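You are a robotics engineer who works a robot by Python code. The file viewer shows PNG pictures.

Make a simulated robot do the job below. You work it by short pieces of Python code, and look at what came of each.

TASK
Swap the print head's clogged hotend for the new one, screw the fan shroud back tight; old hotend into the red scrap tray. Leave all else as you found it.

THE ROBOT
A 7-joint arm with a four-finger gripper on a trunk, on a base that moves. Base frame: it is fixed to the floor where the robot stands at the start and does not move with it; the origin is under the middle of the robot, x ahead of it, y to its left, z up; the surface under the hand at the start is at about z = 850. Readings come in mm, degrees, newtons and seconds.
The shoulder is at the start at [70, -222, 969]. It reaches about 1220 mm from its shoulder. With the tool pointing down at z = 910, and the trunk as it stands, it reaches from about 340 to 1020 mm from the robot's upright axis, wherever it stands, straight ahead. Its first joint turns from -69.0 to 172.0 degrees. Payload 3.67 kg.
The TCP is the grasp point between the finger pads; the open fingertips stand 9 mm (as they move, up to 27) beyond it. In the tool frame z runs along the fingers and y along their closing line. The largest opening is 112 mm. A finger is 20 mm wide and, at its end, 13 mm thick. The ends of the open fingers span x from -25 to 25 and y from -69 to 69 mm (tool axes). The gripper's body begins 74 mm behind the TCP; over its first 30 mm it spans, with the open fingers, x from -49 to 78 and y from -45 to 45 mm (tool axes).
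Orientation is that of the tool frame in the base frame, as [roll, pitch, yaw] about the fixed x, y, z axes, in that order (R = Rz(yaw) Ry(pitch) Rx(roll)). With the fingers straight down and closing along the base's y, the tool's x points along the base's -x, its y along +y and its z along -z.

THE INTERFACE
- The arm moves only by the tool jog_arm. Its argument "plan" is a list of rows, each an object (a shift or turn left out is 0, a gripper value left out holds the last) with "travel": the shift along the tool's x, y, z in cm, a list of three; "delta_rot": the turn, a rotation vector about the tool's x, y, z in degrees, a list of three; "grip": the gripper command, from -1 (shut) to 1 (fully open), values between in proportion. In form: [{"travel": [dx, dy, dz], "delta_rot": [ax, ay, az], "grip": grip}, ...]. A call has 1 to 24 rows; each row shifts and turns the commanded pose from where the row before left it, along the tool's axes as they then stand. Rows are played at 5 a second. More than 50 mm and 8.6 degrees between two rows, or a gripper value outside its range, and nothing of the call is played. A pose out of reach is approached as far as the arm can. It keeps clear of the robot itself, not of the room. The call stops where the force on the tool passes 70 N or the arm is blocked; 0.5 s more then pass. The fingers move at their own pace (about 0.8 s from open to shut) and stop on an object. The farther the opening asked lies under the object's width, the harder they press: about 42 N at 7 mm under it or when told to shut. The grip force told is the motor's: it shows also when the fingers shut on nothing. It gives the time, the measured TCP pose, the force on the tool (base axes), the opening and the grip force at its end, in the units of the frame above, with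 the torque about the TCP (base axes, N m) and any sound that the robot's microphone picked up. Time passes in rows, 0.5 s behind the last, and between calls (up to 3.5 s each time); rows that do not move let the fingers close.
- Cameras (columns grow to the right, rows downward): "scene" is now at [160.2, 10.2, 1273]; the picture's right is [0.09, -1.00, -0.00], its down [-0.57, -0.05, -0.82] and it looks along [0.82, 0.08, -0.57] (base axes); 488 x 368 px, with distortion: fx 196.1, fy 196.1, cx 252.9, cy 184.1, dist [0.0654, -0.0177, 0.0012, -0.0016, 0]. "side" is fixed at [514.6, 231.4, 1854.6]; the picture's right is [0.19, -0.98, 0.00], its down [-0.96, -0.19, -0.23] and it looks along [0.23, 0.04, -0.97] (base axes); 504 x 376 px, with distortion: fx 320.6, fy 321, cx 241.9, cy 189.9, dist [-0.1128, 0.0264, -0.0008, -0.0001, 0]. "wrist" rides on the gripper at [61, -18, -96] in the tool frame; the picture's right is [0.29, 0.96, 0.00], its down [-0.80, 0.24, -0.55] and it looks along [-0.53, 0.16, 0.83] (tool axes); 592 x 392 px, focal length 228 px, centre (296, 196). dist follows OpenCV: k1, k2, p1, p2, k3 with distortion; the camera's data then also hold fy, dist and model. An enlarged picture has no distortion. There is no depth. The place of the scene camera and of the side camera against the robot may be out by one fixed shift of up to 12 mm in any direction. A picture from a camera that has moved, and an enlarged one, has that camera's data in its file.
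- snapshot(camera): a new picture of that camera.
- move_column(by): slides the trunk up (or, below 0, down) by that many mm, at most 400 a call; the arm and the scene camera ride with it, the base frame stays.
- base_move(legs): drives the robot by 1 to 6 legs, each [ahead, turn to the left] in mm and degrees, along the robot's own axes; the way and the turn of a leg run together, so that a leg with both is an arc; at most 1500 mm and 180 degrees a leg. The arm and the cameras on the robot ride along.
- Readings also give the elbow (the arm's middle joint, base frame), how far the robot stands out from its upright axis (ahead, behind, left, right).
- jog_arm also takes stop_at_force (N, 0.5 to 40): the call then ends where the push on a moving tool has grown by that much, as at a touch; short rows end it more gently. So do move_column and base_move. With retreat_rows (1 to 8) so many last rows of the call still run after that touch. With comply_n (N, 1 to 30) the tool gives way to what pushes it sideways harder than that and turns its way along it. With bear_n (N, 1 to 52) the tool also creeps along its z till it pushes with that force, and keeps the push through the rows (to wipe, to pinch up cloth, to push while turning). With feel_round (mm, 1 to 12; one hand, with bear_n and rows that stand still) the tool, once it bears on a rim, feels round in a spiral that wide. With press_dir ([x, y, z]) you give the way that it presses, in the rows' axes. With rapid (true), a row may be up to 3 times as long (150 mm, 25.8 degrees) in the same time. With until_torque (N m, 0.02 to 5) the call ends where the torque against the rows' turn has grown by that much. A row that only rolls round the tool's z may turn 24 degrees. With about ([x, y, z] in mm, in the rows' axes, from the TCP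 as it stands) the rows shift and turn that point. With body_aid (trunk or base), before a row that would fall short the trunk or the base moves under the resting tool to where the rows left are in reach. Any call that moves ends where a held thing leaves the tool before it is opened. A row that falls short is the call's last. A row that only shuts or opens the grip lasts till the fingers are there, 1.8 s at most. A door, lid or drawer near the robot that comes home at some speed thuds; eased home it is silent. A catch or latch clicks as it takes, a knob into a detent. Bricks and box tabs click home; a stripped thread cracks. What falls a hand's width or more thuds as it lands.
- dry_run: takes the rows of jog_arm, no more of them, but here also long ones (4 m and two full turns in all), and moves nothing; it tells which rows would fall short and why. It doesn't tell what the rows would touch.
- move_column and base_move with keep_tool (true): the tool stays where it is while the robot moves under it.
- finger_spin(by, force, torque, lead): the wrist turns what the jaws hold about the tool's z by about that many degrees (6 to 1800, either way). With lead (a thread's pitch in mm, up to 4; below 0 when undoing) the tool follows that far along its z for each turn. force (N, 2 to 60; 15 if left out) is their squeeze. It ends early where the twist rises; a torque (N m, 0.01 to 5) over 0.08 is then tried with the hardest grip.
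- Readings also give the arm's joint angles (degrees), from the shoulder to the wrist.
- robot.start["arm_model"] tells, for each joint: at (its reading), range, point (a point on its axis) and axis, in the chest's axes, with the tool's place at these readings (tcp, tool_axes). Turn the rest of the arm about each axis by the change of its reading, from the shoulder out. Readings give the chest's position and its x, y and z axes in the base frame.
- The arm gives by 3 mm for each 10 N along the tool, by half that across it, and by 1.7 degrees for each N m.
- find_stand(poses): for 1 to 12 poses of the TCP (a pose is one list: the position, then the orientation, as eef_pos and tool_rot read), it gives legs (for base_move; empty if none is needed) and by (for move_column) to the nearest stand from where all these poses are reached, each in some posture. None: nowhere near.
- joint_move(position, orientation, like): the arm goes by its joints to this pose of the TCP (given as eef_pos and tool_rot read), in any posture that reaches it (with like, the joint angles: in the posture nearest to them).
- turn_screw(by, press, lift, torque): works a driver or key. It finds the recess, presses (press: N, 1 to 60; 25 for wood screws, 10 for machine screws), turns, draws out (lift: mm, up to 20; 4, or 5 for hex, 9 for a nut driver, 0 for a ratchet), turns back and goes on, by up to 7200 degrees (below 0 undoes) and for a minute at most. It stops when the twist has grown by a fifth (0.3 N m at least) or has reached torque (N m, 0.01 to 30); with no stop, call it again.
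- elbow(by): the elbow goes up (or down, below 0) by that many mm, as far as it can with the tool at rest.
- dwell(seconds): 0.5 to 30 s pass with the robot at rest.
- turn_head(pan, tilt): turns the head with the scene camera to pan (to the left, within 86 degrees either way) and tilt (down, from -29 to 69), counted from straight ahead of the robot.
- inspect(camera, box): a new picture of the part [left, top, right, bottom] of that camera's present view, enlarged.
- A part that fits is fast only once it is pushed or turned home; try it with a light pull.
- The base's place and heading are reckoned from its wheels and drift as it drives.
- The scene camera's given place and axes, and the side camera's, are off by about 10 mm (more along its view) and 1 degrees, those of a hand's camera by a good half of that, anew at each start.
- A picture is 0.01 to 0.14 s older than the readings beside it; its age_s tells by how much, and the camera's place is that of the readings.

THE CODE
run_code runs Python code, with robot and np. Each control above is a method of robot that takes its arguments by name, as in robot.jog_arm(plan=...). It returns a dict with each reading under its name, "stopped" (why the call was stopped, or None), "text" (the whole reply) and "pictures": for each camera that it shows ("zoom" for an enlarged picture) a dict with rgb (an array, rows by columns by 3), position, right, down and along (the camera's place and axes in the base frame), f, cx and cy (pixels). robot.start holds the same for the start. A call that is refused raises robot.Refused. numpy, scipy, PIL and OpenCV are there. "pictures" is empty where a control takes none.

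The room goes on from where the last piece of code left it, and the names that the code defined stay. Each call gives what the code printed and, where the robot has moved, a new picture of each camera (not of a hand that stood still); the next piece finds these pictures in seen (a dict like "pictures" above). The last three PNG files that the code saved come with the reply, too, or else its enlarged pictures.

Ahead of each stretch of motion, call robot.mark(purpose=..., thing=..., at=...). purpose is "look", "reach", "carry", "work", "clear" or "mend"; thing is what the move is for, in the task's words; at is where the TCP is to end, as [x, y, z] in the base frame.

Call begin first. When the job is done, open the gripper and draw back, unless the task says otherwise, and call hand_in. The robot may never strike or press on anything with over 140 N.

Request:
begin()

```text
The code runs in /workdir/runs/start0.
t: 0.0
eef_pos: [469.8, 261.3, 1135.5]
tool_rot: [179.9, 0.0, 180.0]
force: [0.0, 0.7, -0.5]
torque: [0.01, -0.02, 0.0]
opening: 112.2
gripper_force: 0.1
joint angles: [126.0, 3.1, 98.7, 93.8, 126.8, 96.6, -84.2]
elbow: [488.7, -214.6, 1280.1]
trunk travel left (down, up): [-417.0, 423.0]
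robot x, y, heading: [0.7, -0.1, 0.0]
stands out: [575.0, 280.0, 340.0, 300.0]
chest position: [-0.3, 0.3, 968.5]
chest axes: [[1.0, 0.0, -0.0002], [0.0, 1.0, 0.0001], [0.0002, -0.0001, 1.0]]
head pan, tilt: [5.4, 34.8]
at 0 s; pictures: scene, wrist, side
```

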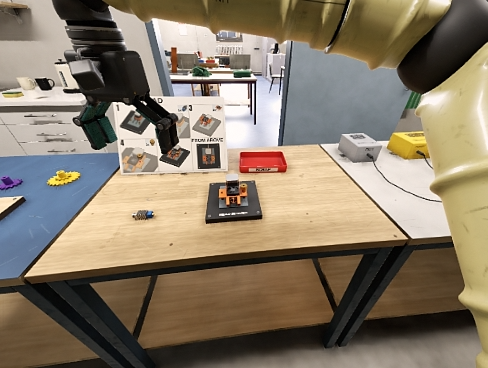

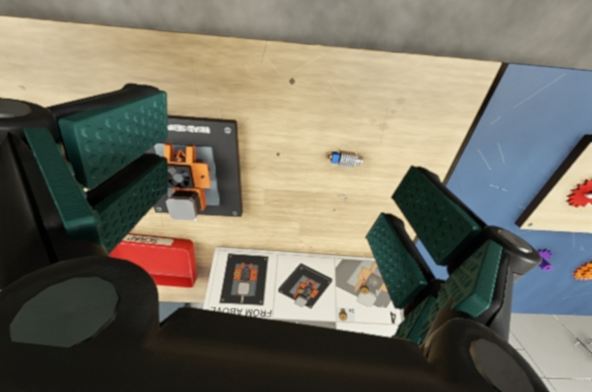

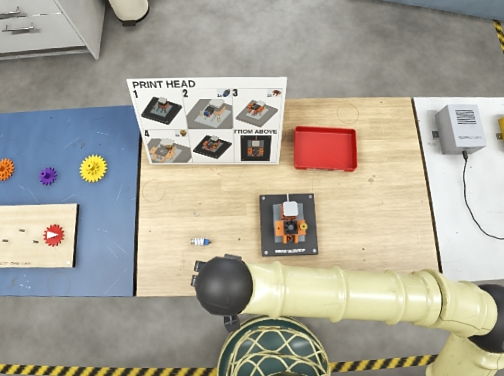

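```python
from PIL import Image
import cv2
def sv(p,name): Image.fromarray(np.asarray(p['rgb']).astype(np.uint8)).save(name)
def insp(cam,box,name):
    r=robot.inspect(camera=cam,box=box); p=r['pictures']['zoom']; sv(p,name); return p
a=insp('side',[120,70,295,175],'a.png')
b=insp('side',[250,185,330,265],'b.png')
c=insp('scene',[195,165,275,230],'c.png')
for p in (a,b,c): print({k:(v if k!='rgb' else v.shape) for k,v in p.items()})
print(robot.start['arm_model'])
print(robot.start.keys())
```

```text
{'position': array([ 514.6,  231.4, 1854.6]), 'right': array([ 0.1902, -0.9817,  0.    ]), 'down': array([-0.9555, -0.1851, -0.2296]), 'along': array([ 0.2254,  0.0437, -0.9733]), 'f': 898.4, 'cx': 352.5, 'cy': 382.0, 'age_s': 0.061, 'rgb': (376, 504, 3)}
{'position': array([ 514.6,  231.4, 1854.6]), 'right': array([ 0.1902, -0.9817,  0.    ]), 'down': array([-0.9555, -0.1851, -0.2296]), 'along': array([ 0.2254,  0.0437, -0.9733]), 'f': 1487.6, 'cx': 25.7, 'cy': 22.7, 'age_s': 0.061, 'rgb': (376, 504, 3)}
{'position': array([ 160.2,   10.2, 1273. ]), 'right': array([ 9.380e-02, -9.956e-01, -1.000e-04]), 'down': array([-0.5676, -0.0534, -0.8215]), 'along': array([ 0.8179,  0.0771, -0.5701]), 'f': 1127.5, 'cx': 345.8, 'cy': 109.5, 'age_s': 0.072, 'rgb': (372, 488, 3)}
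{'at': [125.97, 3.07, 98.71, 93.77, 126.79, 96.58, -84.22], 'range': [[-66.0, 170.0], [-23.0, 147.0], [-147.0, 147.0], [2.0, 144.0], [-164.0, 164.0], [-115.0, 115.0], [-172.0, 172.0]], 'point': [[69.8, -136.1, 0.1], [69.8, -221.4, 0.1], [195.9, -229.7, 91.6], [488.4, -213.1, 310.8], [502.5, -60.9, 350.2], [470.1, 261.7, 387.6], [470.2, 261.7, 332.6]], 'axis': [[0.0, -1.0, 0.0001], [0.5874, -0.0001, -0.8093], [0.8081, -0.0536, 0.5866], [-0.5872, -0.1512, 0.7952], [-0.0992, 0.9884, 0.1147], [-0.995, -0.0998, -0.0007], [0.0007, 0.0002, -1.0]], 'slides': [False, False, False, False, False, False, False], 'tcp': [470.3, 261.8, 166.1], 'tool_axes': [[-1.0, 0.0009, -0.0007], [0.0009, 1.0, 0.0002], [0.0007, 0.0002, -1.0]]}
dict_keys(['stopped', 'text', 't', 'eef_pos', 'tool_rot', 'force', 'torque', 'opening', 'gripper_force', 'joint angles', 'elbow', 'trunk travel left (down, up)', 'robot x, y, heading', 'stands out', 'chest position', 'chest axes', 'head pan, tilt', 'pictures', 'arm_model'])
at 0 s; pictures: a.png, b.png, c.png
```

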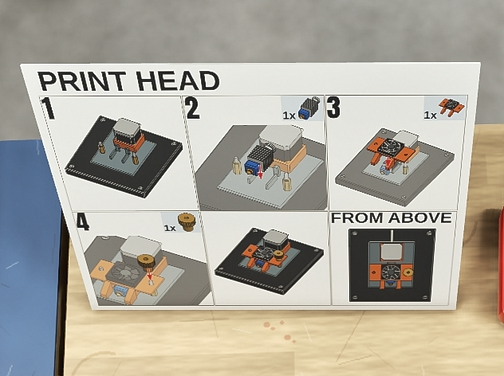

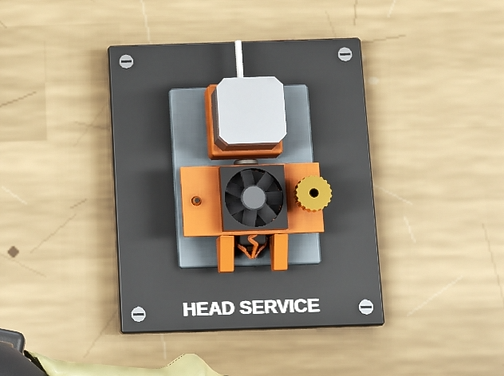

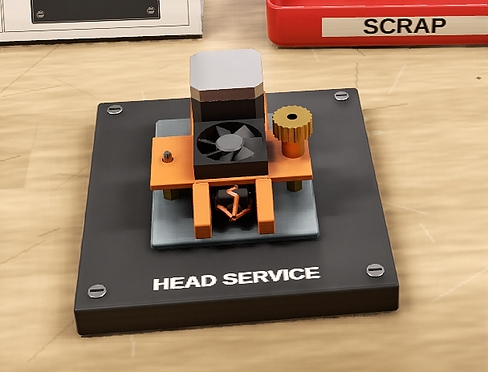

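```python
def big(p,name,s=2):
    im=Image.fromarray(np.asarray(p['rgb']).astype(np.uint8)); im.resize((int(im.width*s),int(im.height*s)),Image.LANCZOS).save(name)
def zoom(cam,box):
    return robot.inspect(camera=cam,box=box)['pictures']['zoom']
def mosaic(ps,name,cols=2,s=1.5):
    ims=[Image.fromarray(np.asarray(p['rgb']).astype(np.uint8)) for p in ps]
    w=int(max(i.width for i in ims)*s);h=int(max(i.height for i in ims)*s)
    rows=(len(ims)+cols-1)//cols
    M=Image.new('RGB',(w*cols,h*rows))
    for k,i in enumerate(ims): M.paste(i.resize((int(i.width*s),int(i.height*s)),Image.LANCZOS),((k%cols)*w,(k//cols)*h))
    M.save(name)
mosaic([zoom('side',[132,88,186,130]),zoom('side',[182,88,236,130]),zoom('side',[230,88,284,130]),zoom('side',[140,126,194,168])],'a.png')
mosaic([zoom('scene',[116,103,160,141]),zoom('scene',[150,103,194,141]),zoom('scene',[186,103,226,141]),zoom('scene',[118,138,162,174])],'b.png')
mosaic([zoom('side',[180,225,222,257]),zoom('scene',[125,202,163,228]),zoom('wrist',[315,138,375,178]),zoom('wrist',[140,130,240,230])],'c.png')
```

```text
at 0 s; pictures: a.png, b.png, c.png
```

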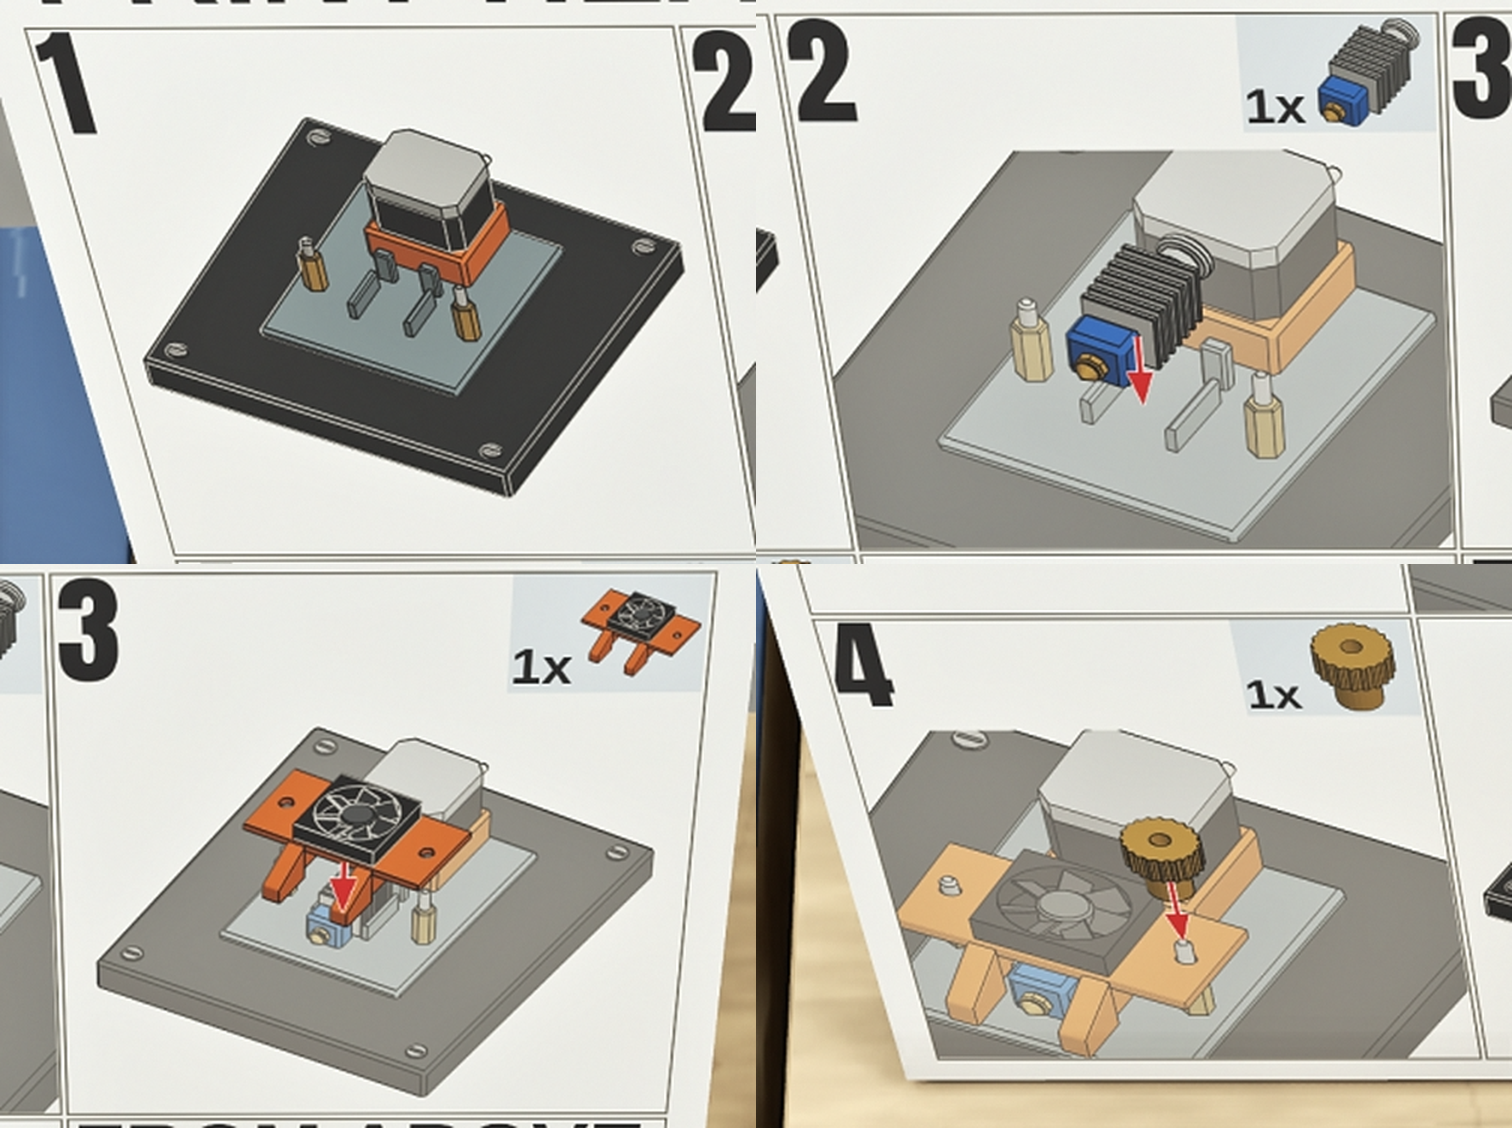

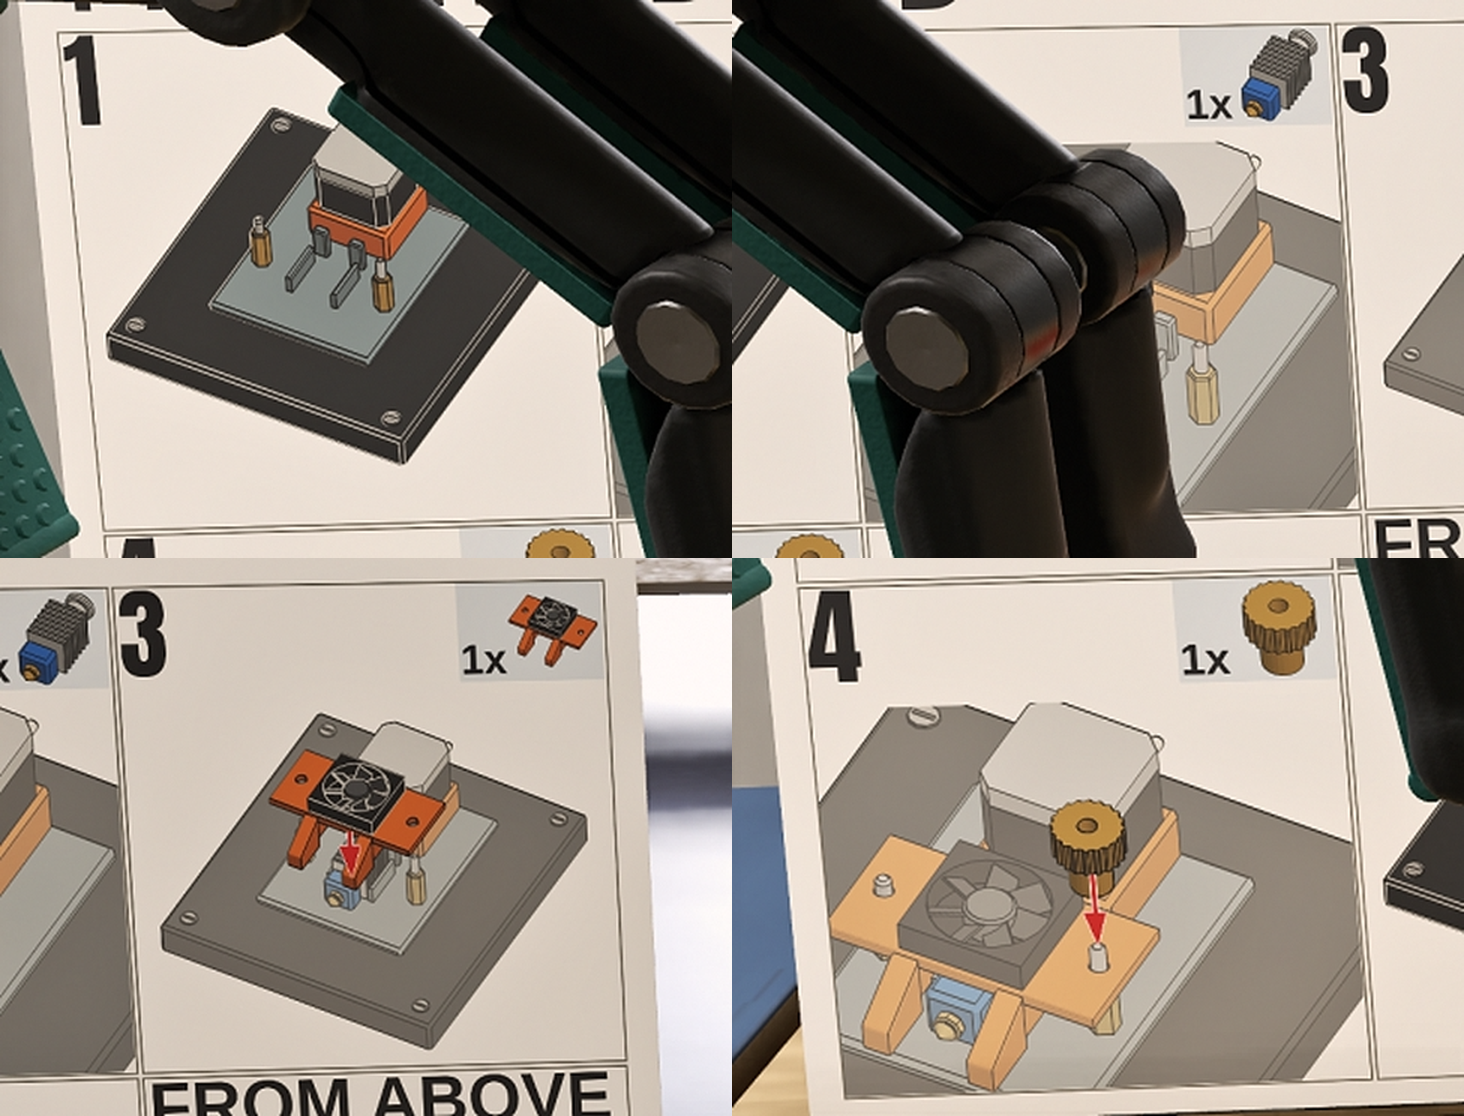

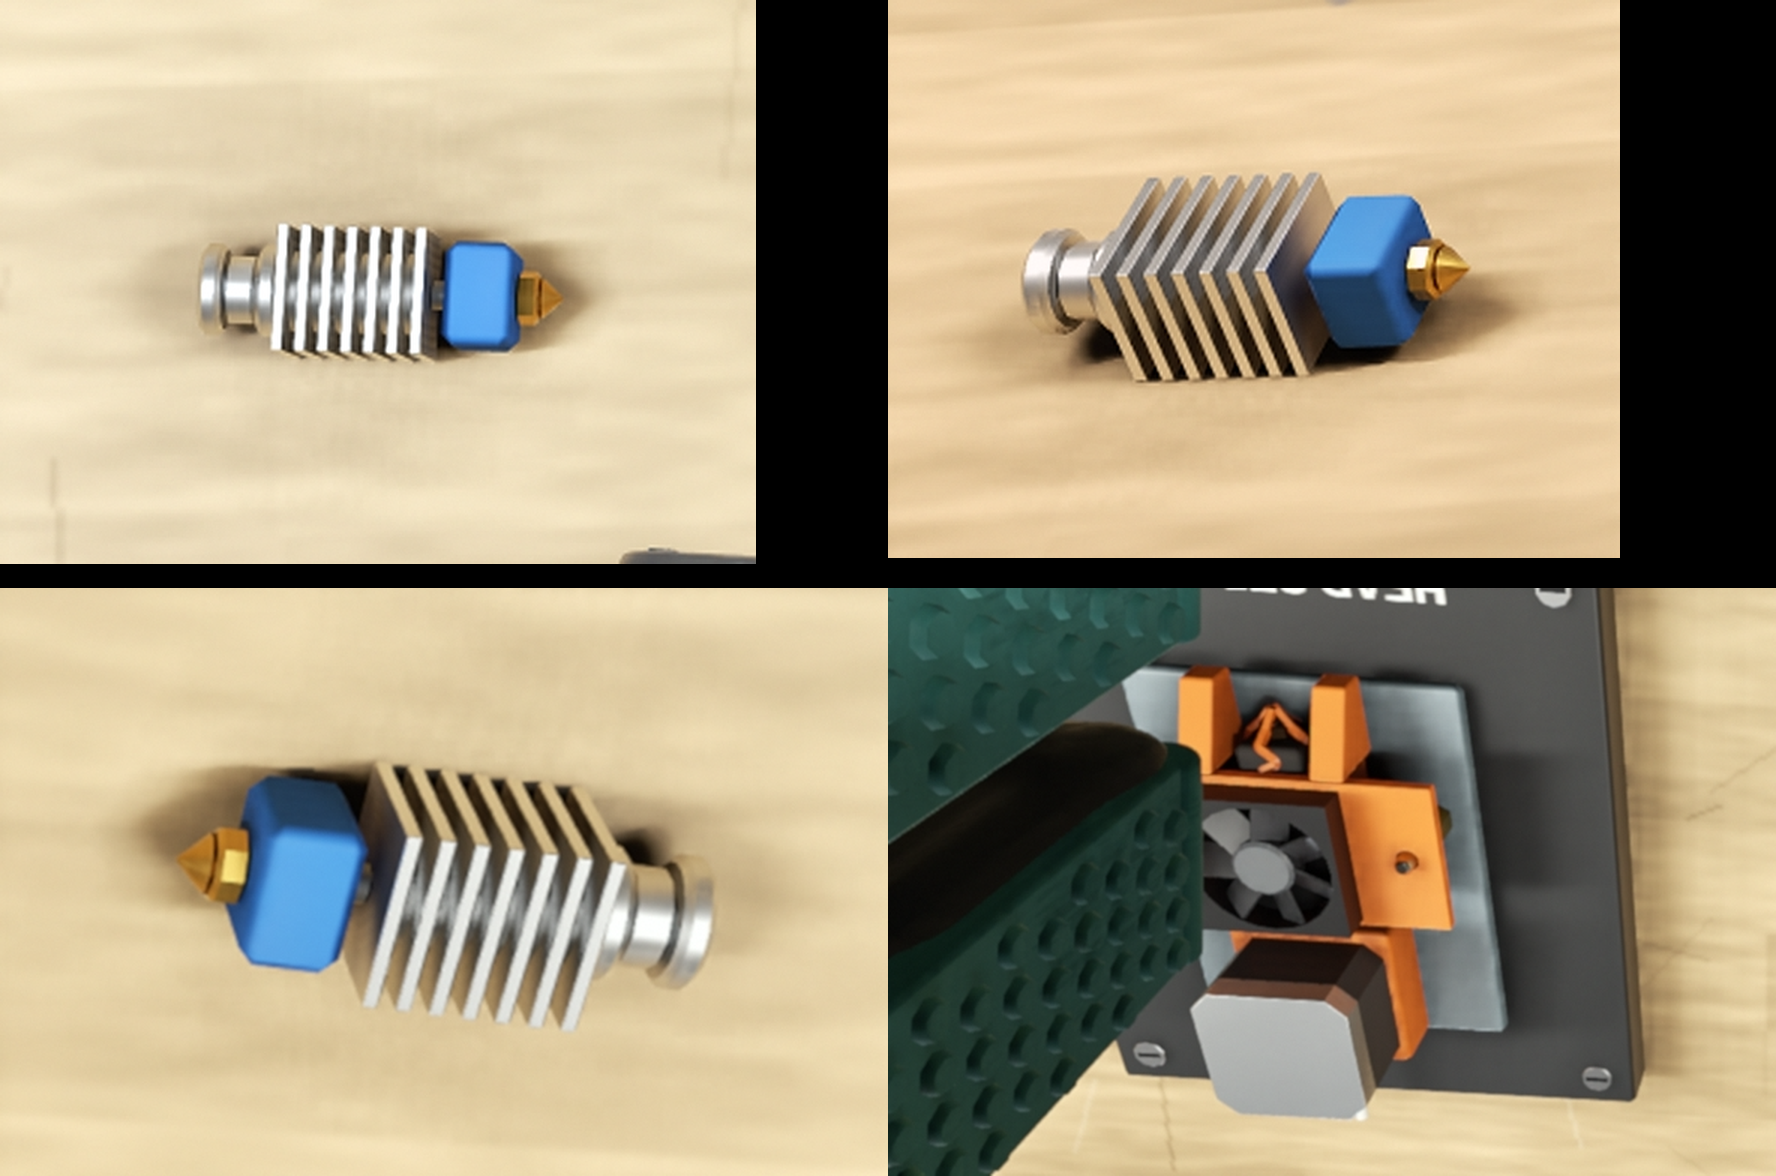

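```python
mosaic([zoom('side',[186,126,240,168]),zoom('side',[230,126,284,168]),zoom('scene',[155,138,199,174]),zoom('scene',[186,136,230,174])],'a.png')
S1=zoom('side',[255,190,325,260]); big(S1,'b.png',3)
C1=zoom('scene',[200,170,268,226]); big(C1,'c.png',3)
for p in (S1,C1): print({k:(v if k!='rgb' else v.shape) for k,v in p.items()})
```

```text
{'position': array([ 514.6,  231.4, 1854.6]), 'right': array([ 0.1902, -0.9817,  0.    ]), 'down': array([-0.9555, -0.1851, -0.2296]), 'along': array([ 0.2254,  0.0437, -0.9733]), 'f': 1701.6, 'cx': -6.2, 'cy': -0.6, 'age_s': 0.061, 'rgb': (376, 504, 3)}
{'position': array([ 160.2,   10.2, 1273. ]), 'right': array([ 9.380e-02, -9.956e-01, -1.000e-04]), 'down': array([-0.5676, -0.0534, -0.8215]), 'along': array([ 0.8179,  0.0771, -0.5701]), 'f': 1307.2, 'cx': 368.6, 'cy': 93.9, 'age_s': 0.072, 'rgb': (372, 488, 3)}
at 0 s; pictures: a.png, b.png, c.png
```

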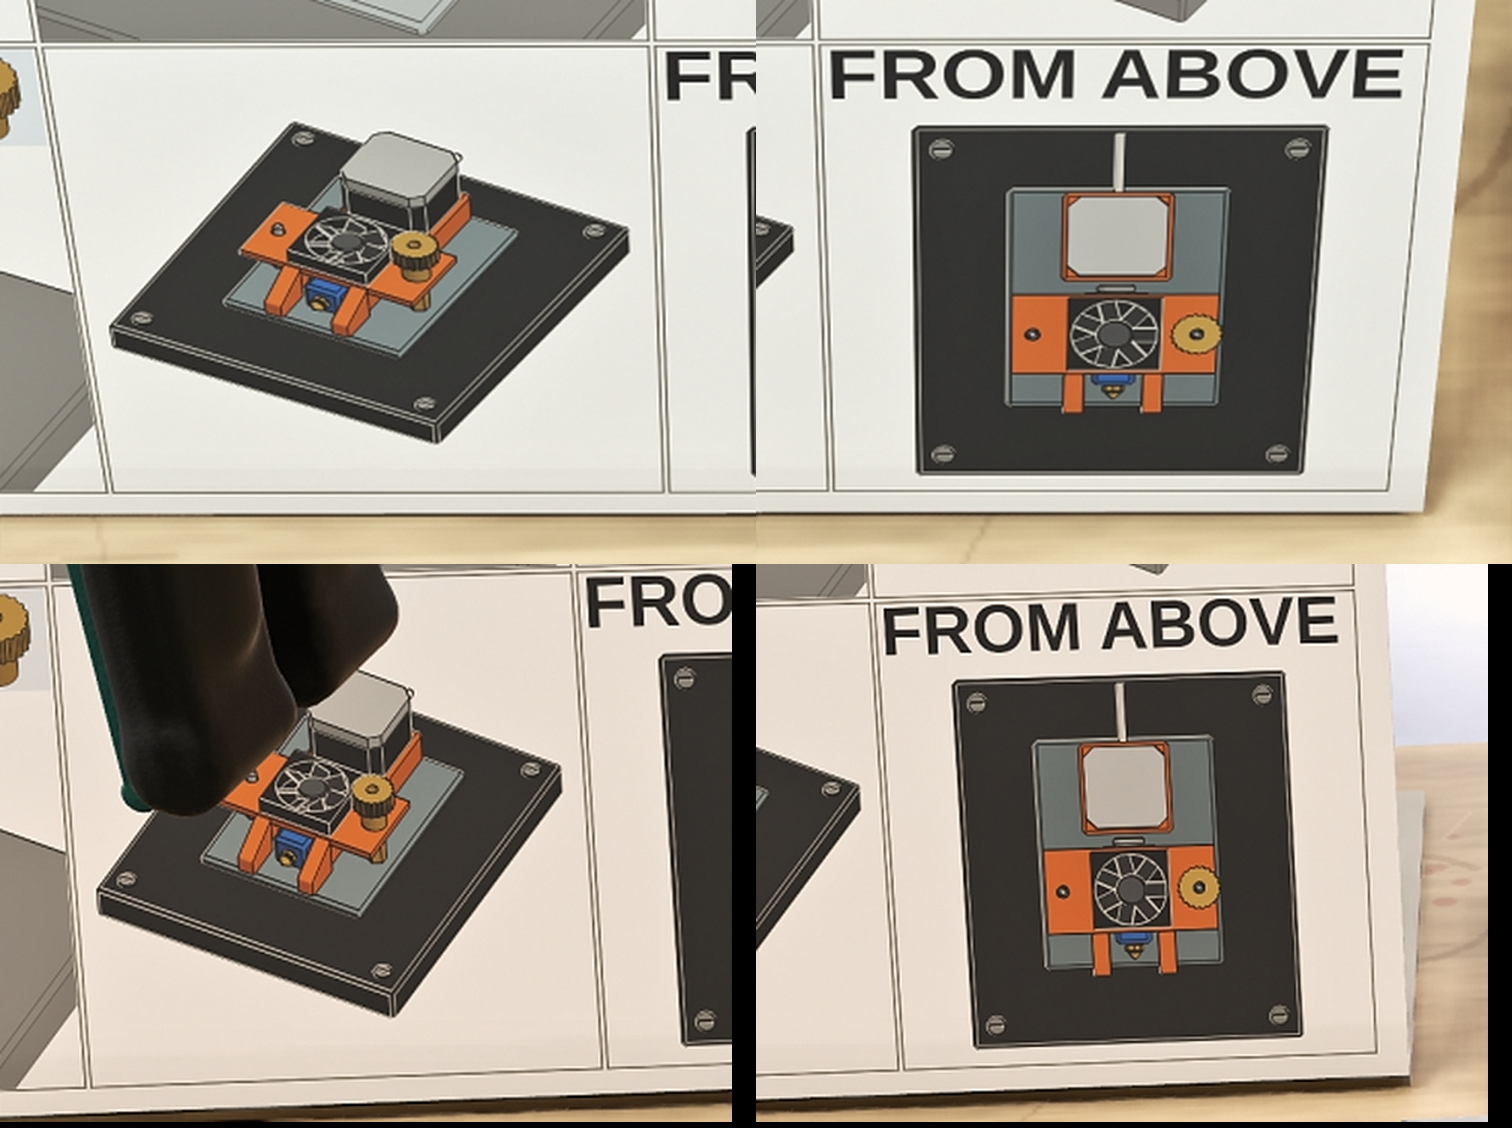

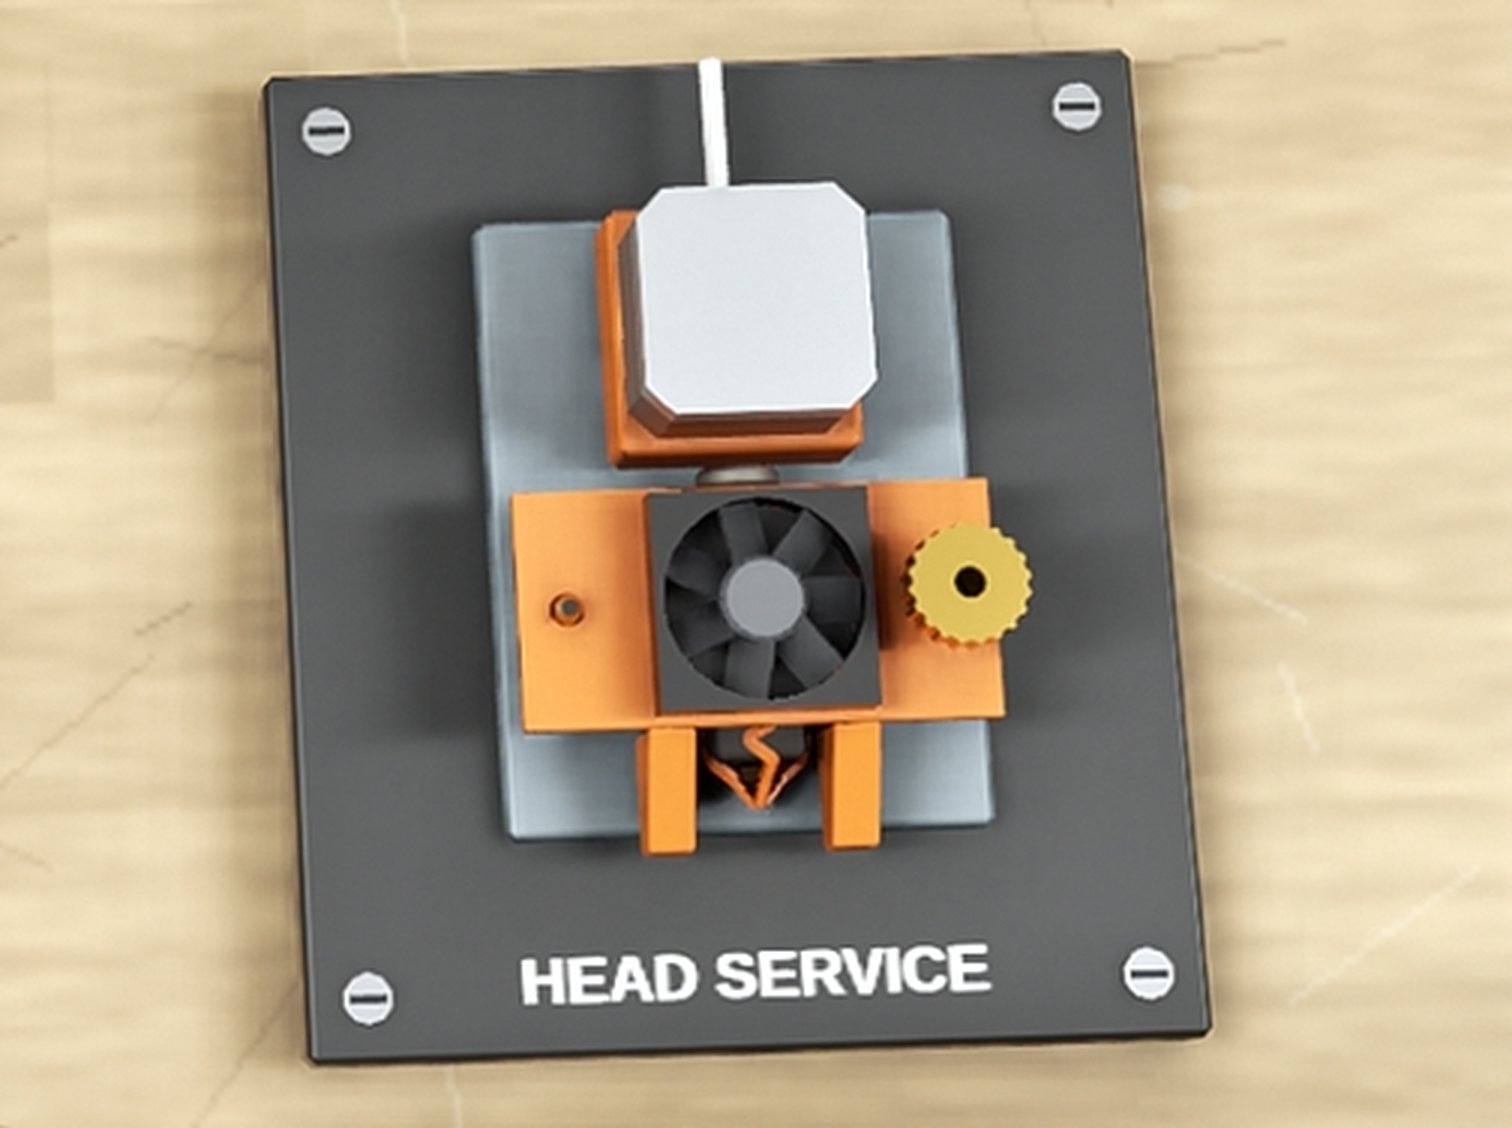

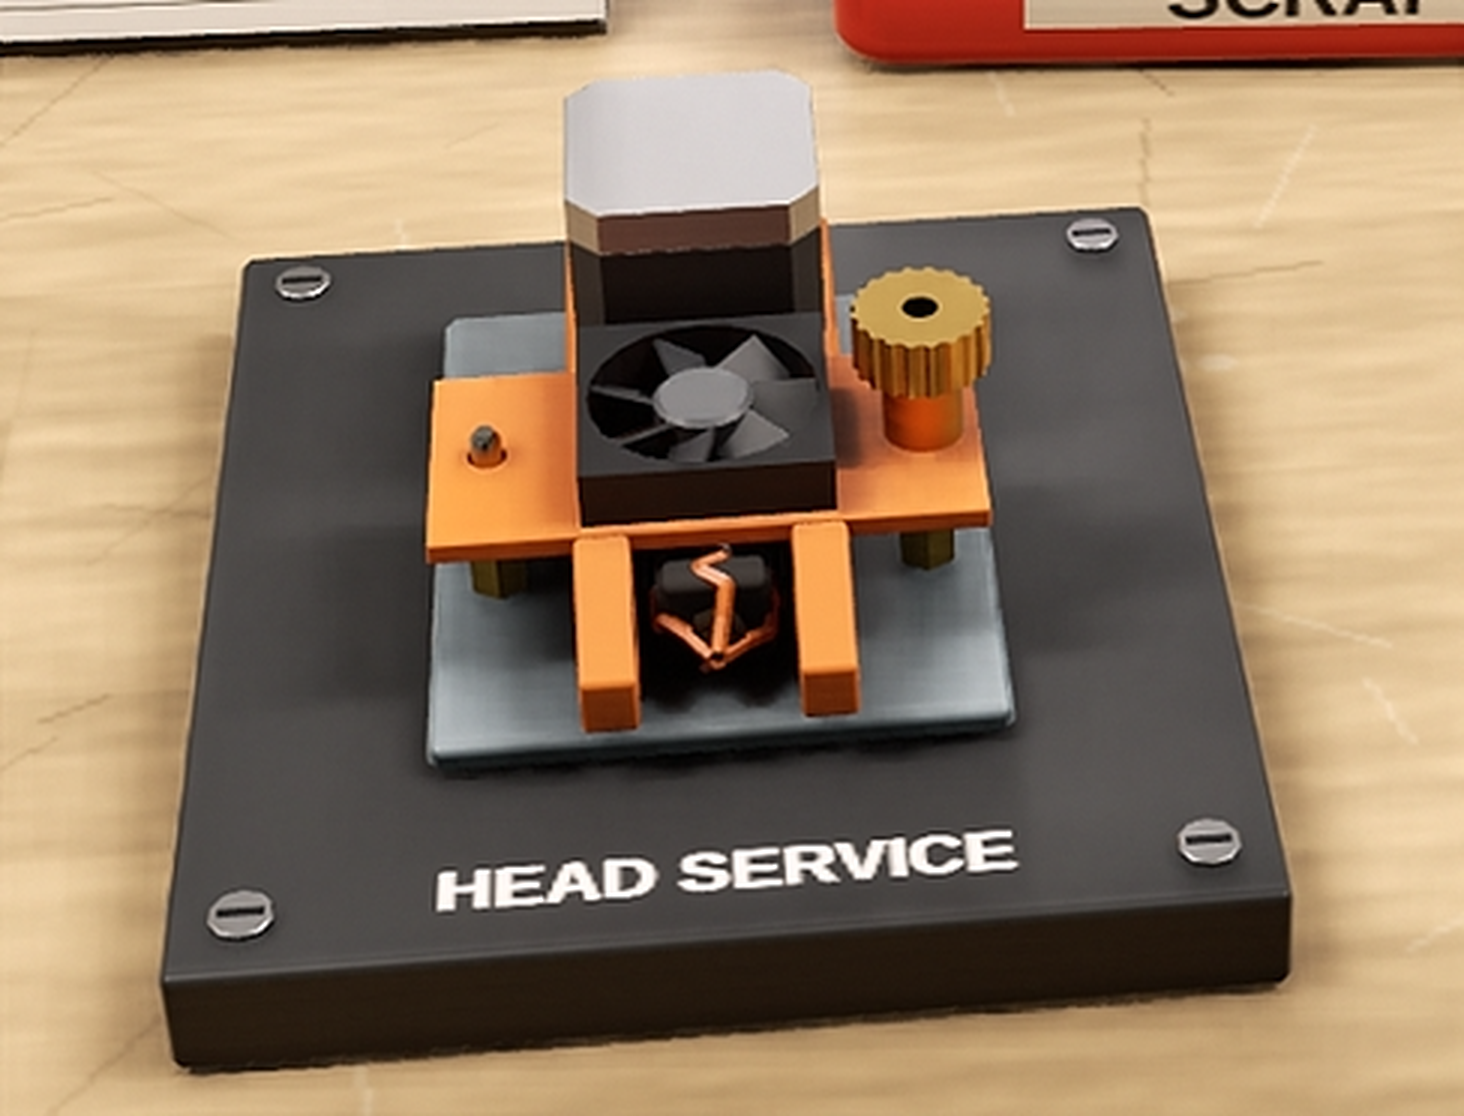

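```python
from scipy.spatial.transform import Rotation as Rot
from scipy.optimize import least_squares
np.set_printoptions(precision=2,suppress=True,linewidth=160)
def ray(p,U,V,s=1):
    u=U/s;v=V/s
    d=np.array(p['along'])+np.array(p['right'])*(u-p['cx'])/p['f']+np.array(p['down'])*(v-p['cy'])/p['f']
    return np.array(p['position'],float),d/np.linalg.norm(d)
def tri(rays):
    A=np.zeros((3,3));b=np.zeros(3)
    for o,d in rays:
        M=np.eye(3)-np.outer(d,d);A+=M;b+=M@o
    x=np.linalg.solve(A,b)
    return x,[float(np.linalg.norm(np.cross(x-o,d))) for o,d in rays]
def atz(r,z):
    o,d=r;return o+d*(z-o[2])/d[2]
def proj(p,X,s=1):
    d=np.array(X,float)-p['position'];z=d@p['along']
    return np.array([(p['cx']+p['f']*(d@p['right'])/z)*s,(p['cy']+p['f']*(d@p['down'])/z)*s])
fS=dict(sFL=(326,131),sFR=(1077,106),sNL=(368,998),sNR=(1149,973),nut=(969,582),pin=(568,607),hub=(765,598),shFL=(512,494),shFR=(987,478),shNL=(525,730),shNR=(1004,714),fanNL=(661,711),fanNR=(881,705),fanFR=(866,487),dL=(670,853),dR=(857,846))
fC=dict(sFL=(302,281),sFR=(1092,232),sNL=(240,912),sNR=(1210,839),nut=(919,306),pin=(484,432),hub=(703,396),shFL=(434,380),shNL=(427,548),shNR=(990,512),fanNL=(581,477),fanNR=(834,461),fanFR=(823,312),dL=(609,687),dR=(832,671))
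for k in fC:
    x,e=tri([ray(S1,*fS[k],3),ray(C1,*fC[k],3)]);print(k,x,np.round(e,1))
W0=zoom('wrist',[140,110,250,230]); big(W0,'a.png',3)
print({k:(v if k!='rgb' else v.shape) for k,v in W0.items()})
HS=zoom('side',[180,225,222,257]);HC=zoom('scene',[125,202,163,228]);HW=zoom('wrist',[315,138,375,178])
mosaic([HS,HC,HW],'b.png',s=1.5)
G=zoom('scene',[50,20,200,170]);big(G,'c.png',2.5)
```

```text
sFL [727.98 206.73 869.15] [3.2 3.2]
sFR [761.32  64.2  867.21] [5.4 5.4]
sNL [563.51 170.59 874.01] [4. 4.]
sNR [596.27  29.1  871.25] [6.8 6.8]
nut [655.31  80.78 923.58] [5.5 5.5]
pin [639.36 148.79 905.81] [4.1 4.1]
hub [647.26 114.55 909.65] [5. 5.]
shFL [658.97 162.01 900.62] [4. 4.]
shNL [615.84 152.54 901.2 ] [4.3 4.3]
shNR [635.78  67.25 899.41] [6. 6.]
fanNL [623.08 129.52 910.9 ] [4.3 4.3]
fanNR [631.72  91.08 910.52] [5.4 5.4]
fanFR [671.33  99.35 909.8 ] [5. 5.]
dL [599.62 121.67 890.07] [4.7 4.7]
dR [607.49  88.41 889.48] [5.6 5.6]
{'position': array([ 409.1,  243.8, 1231.1]), 'right': array([-0.29,  0.96,  0.  ]), 'down': array([0.8 , 0.24, 0.56]), 'along': array([ 0.53,  0.16, -0.83]), 'f': 745.8, 'cx': 625.9, 'cy': 280.9, 'age_s': 0.074, 'rgb': (392, 592, 3)}
at 0 s; pictures: a.png, b.png, c.png
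```

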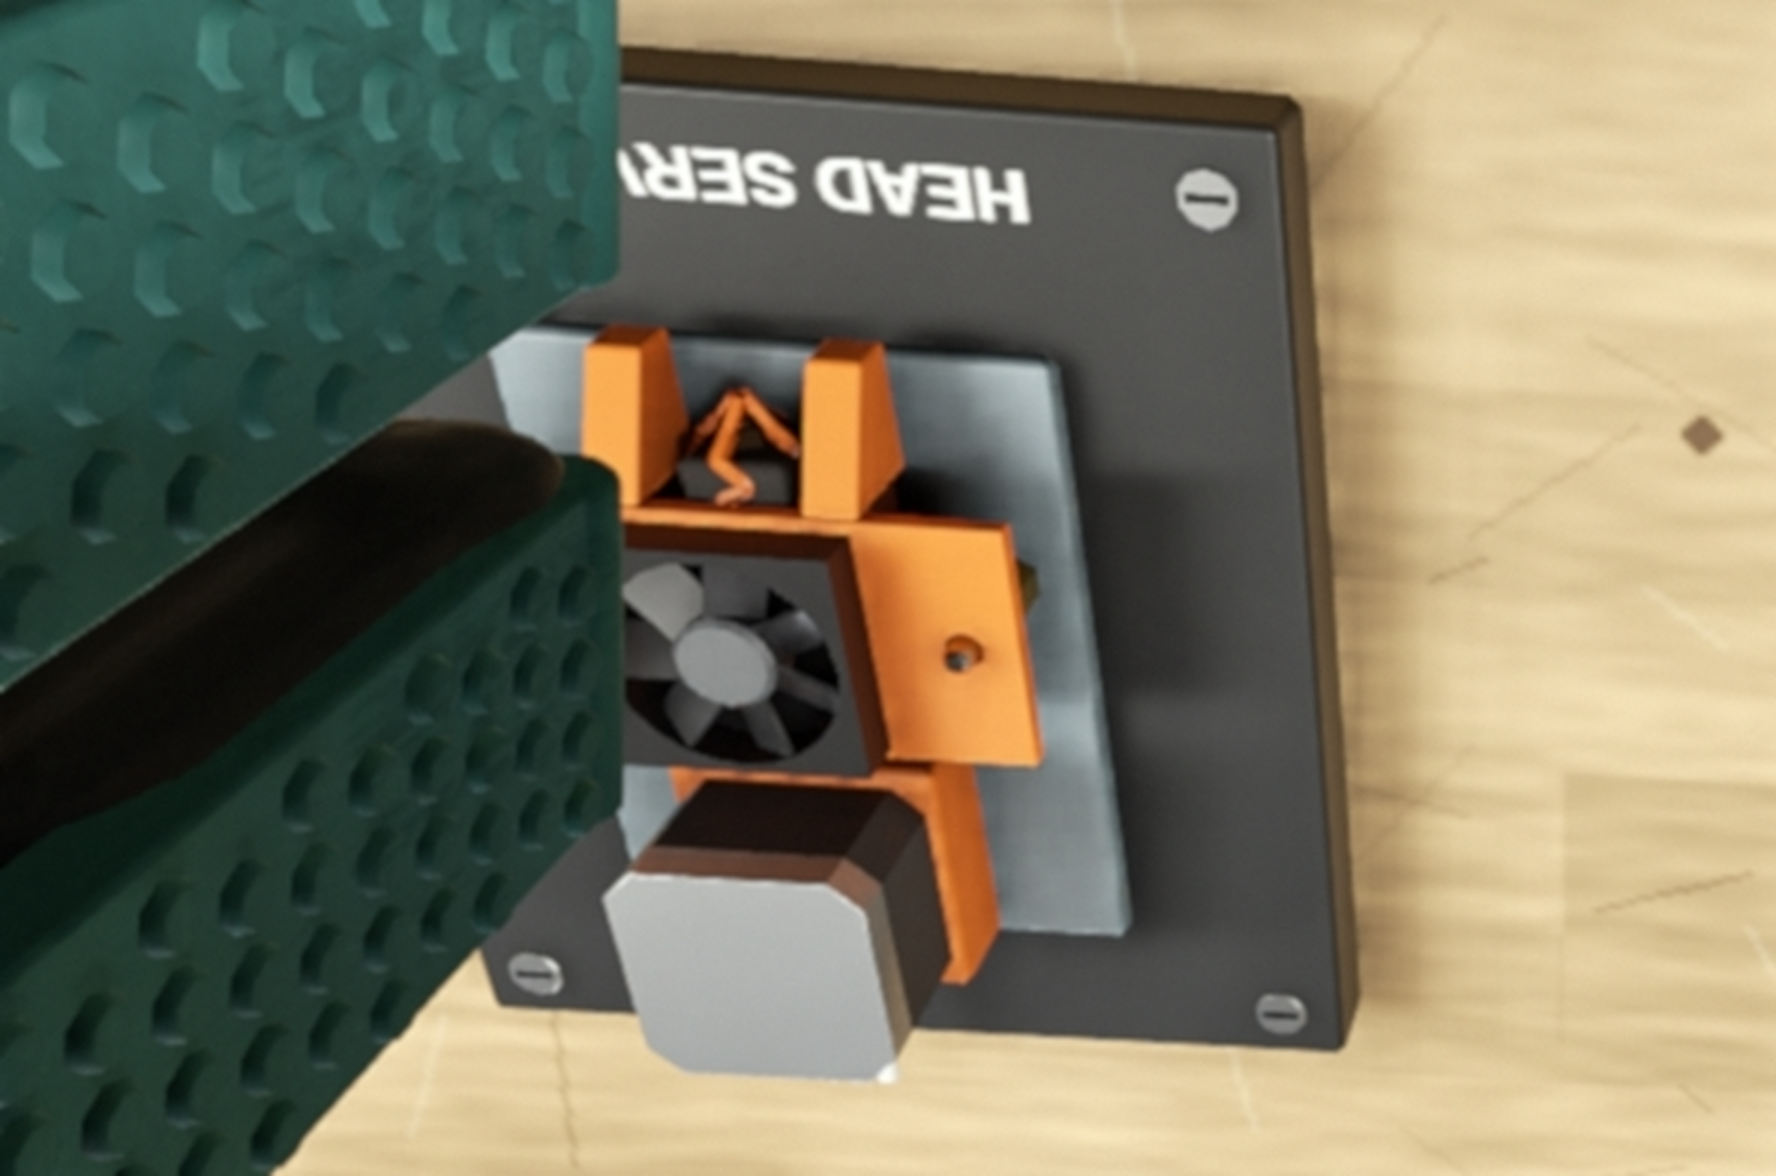

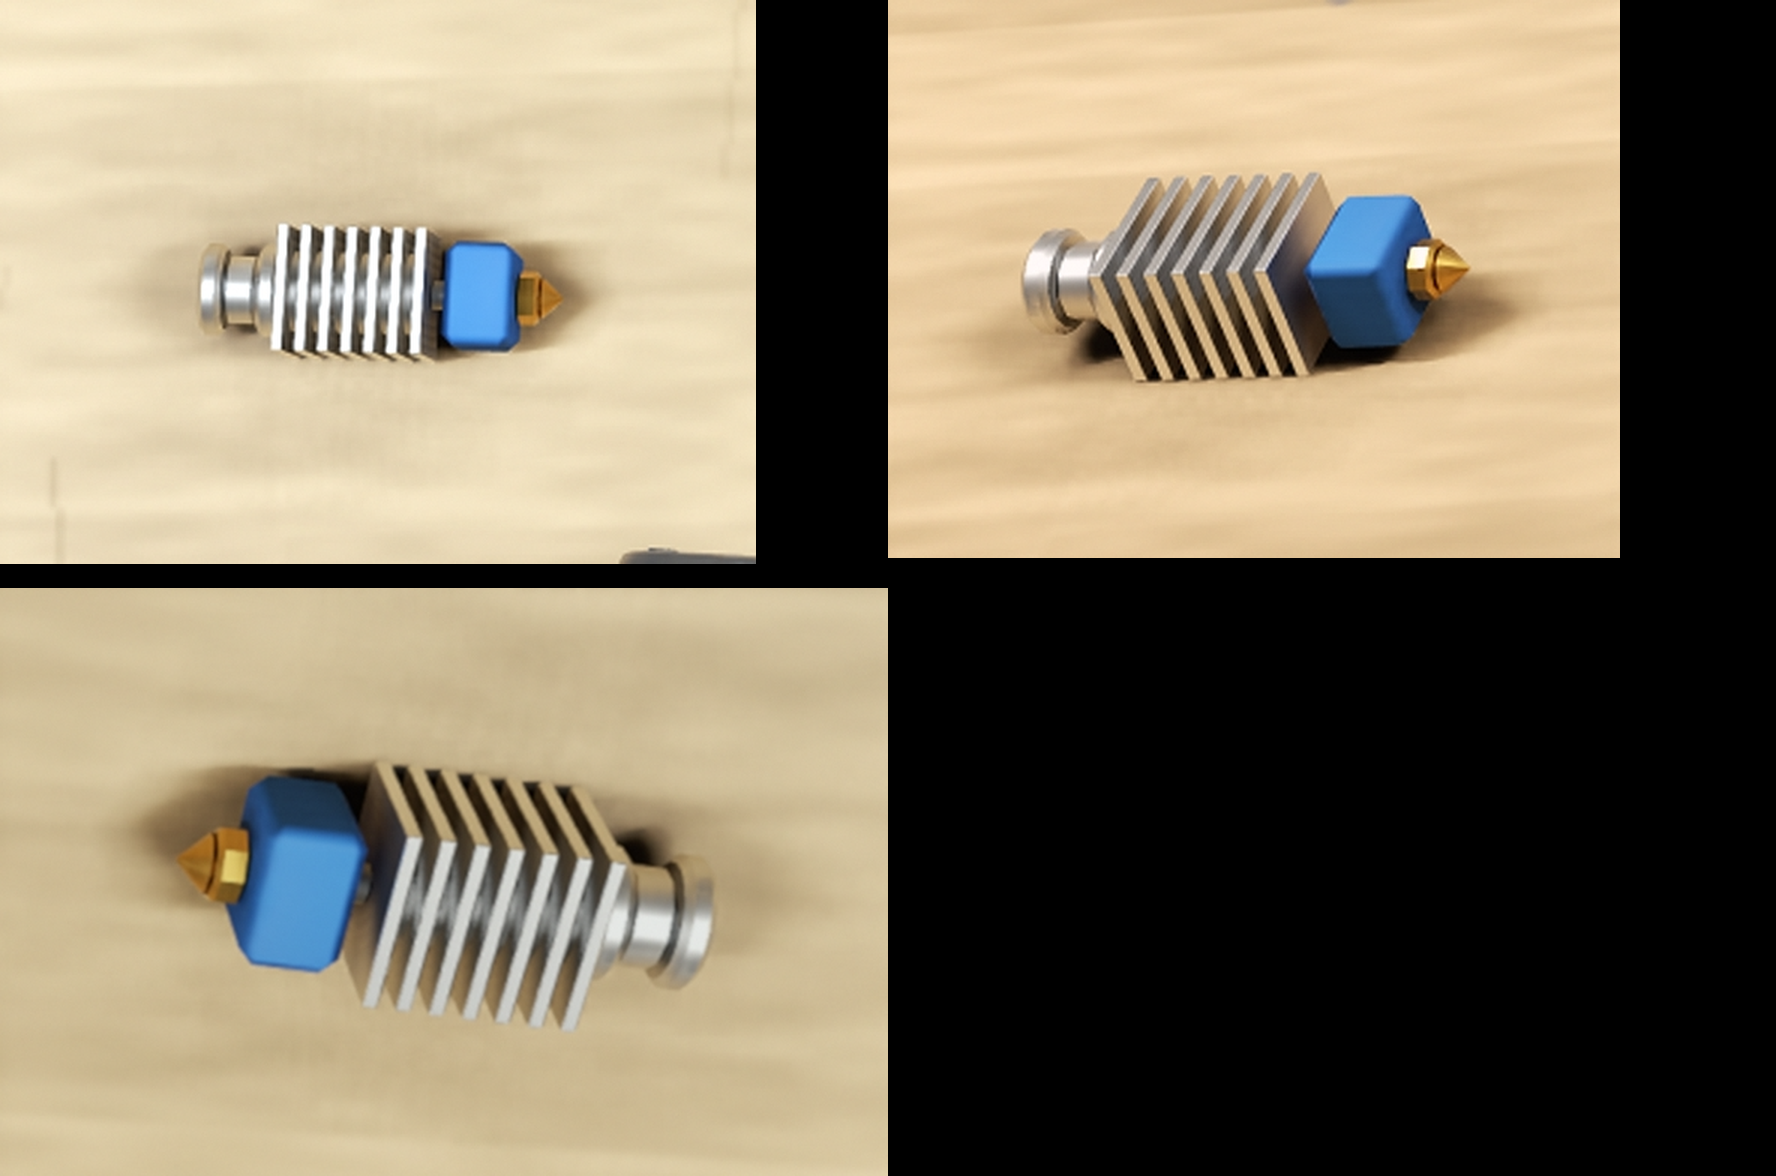

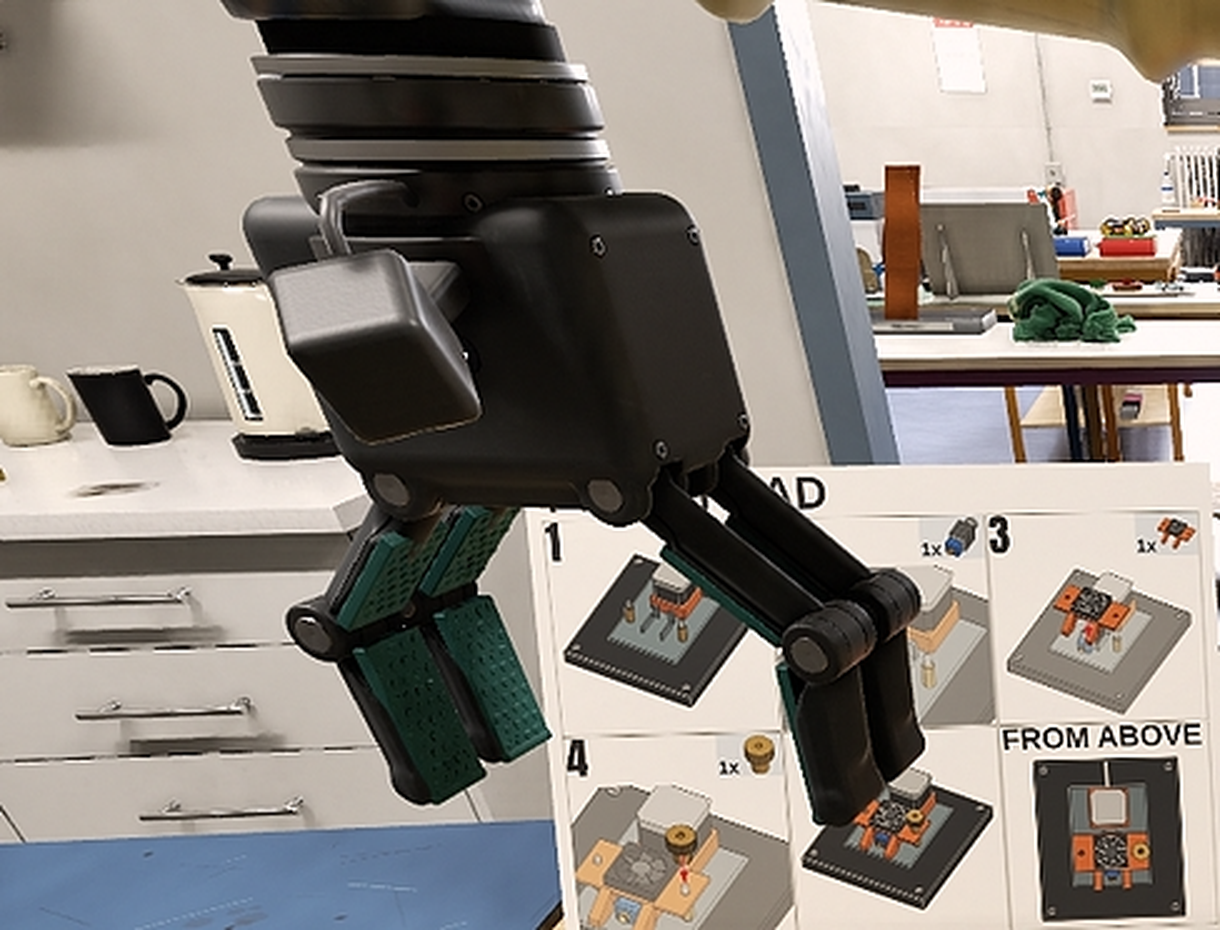

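```python
FW1=zoom('wrist',[20,70,200,260]);big(FW1,'a.png',3)
FW2=zoom('wrist',[350,155,540,345]);big(FW2,'b.png',3)
FC1=zoom('scene',[65,95,190,160]);big(FC1,'c.png',3)
st0=robot.start
print(st0['eef_pos'],st0['tool_rot'])
np.set_printoptions(precision=4)
print({k:(v if k!='rgb' else v.shape) for k,v in FW1.items()})
np.set_printoptions(precision=2)
```

```text
[469.8, 261.3, 1135.5] [179.9, 0.0, 180.0]
{'position': array([ 409.1,  243.8, 1231.1]), 'right': array([-0.2881,  0.9577,  0.0014]), 'down': array([0.7966, 0.2388, 0.5553]), 'along': array([ 0.5314,  0.1611, -0.8317]), 'f': 471.0, 'cx': 610.7, 'cy': 260.0, 'age_s': 0.074, 'rgb': (392, 592, 3)}
at 0 s; pictures: a.png, b.png, c.png
```

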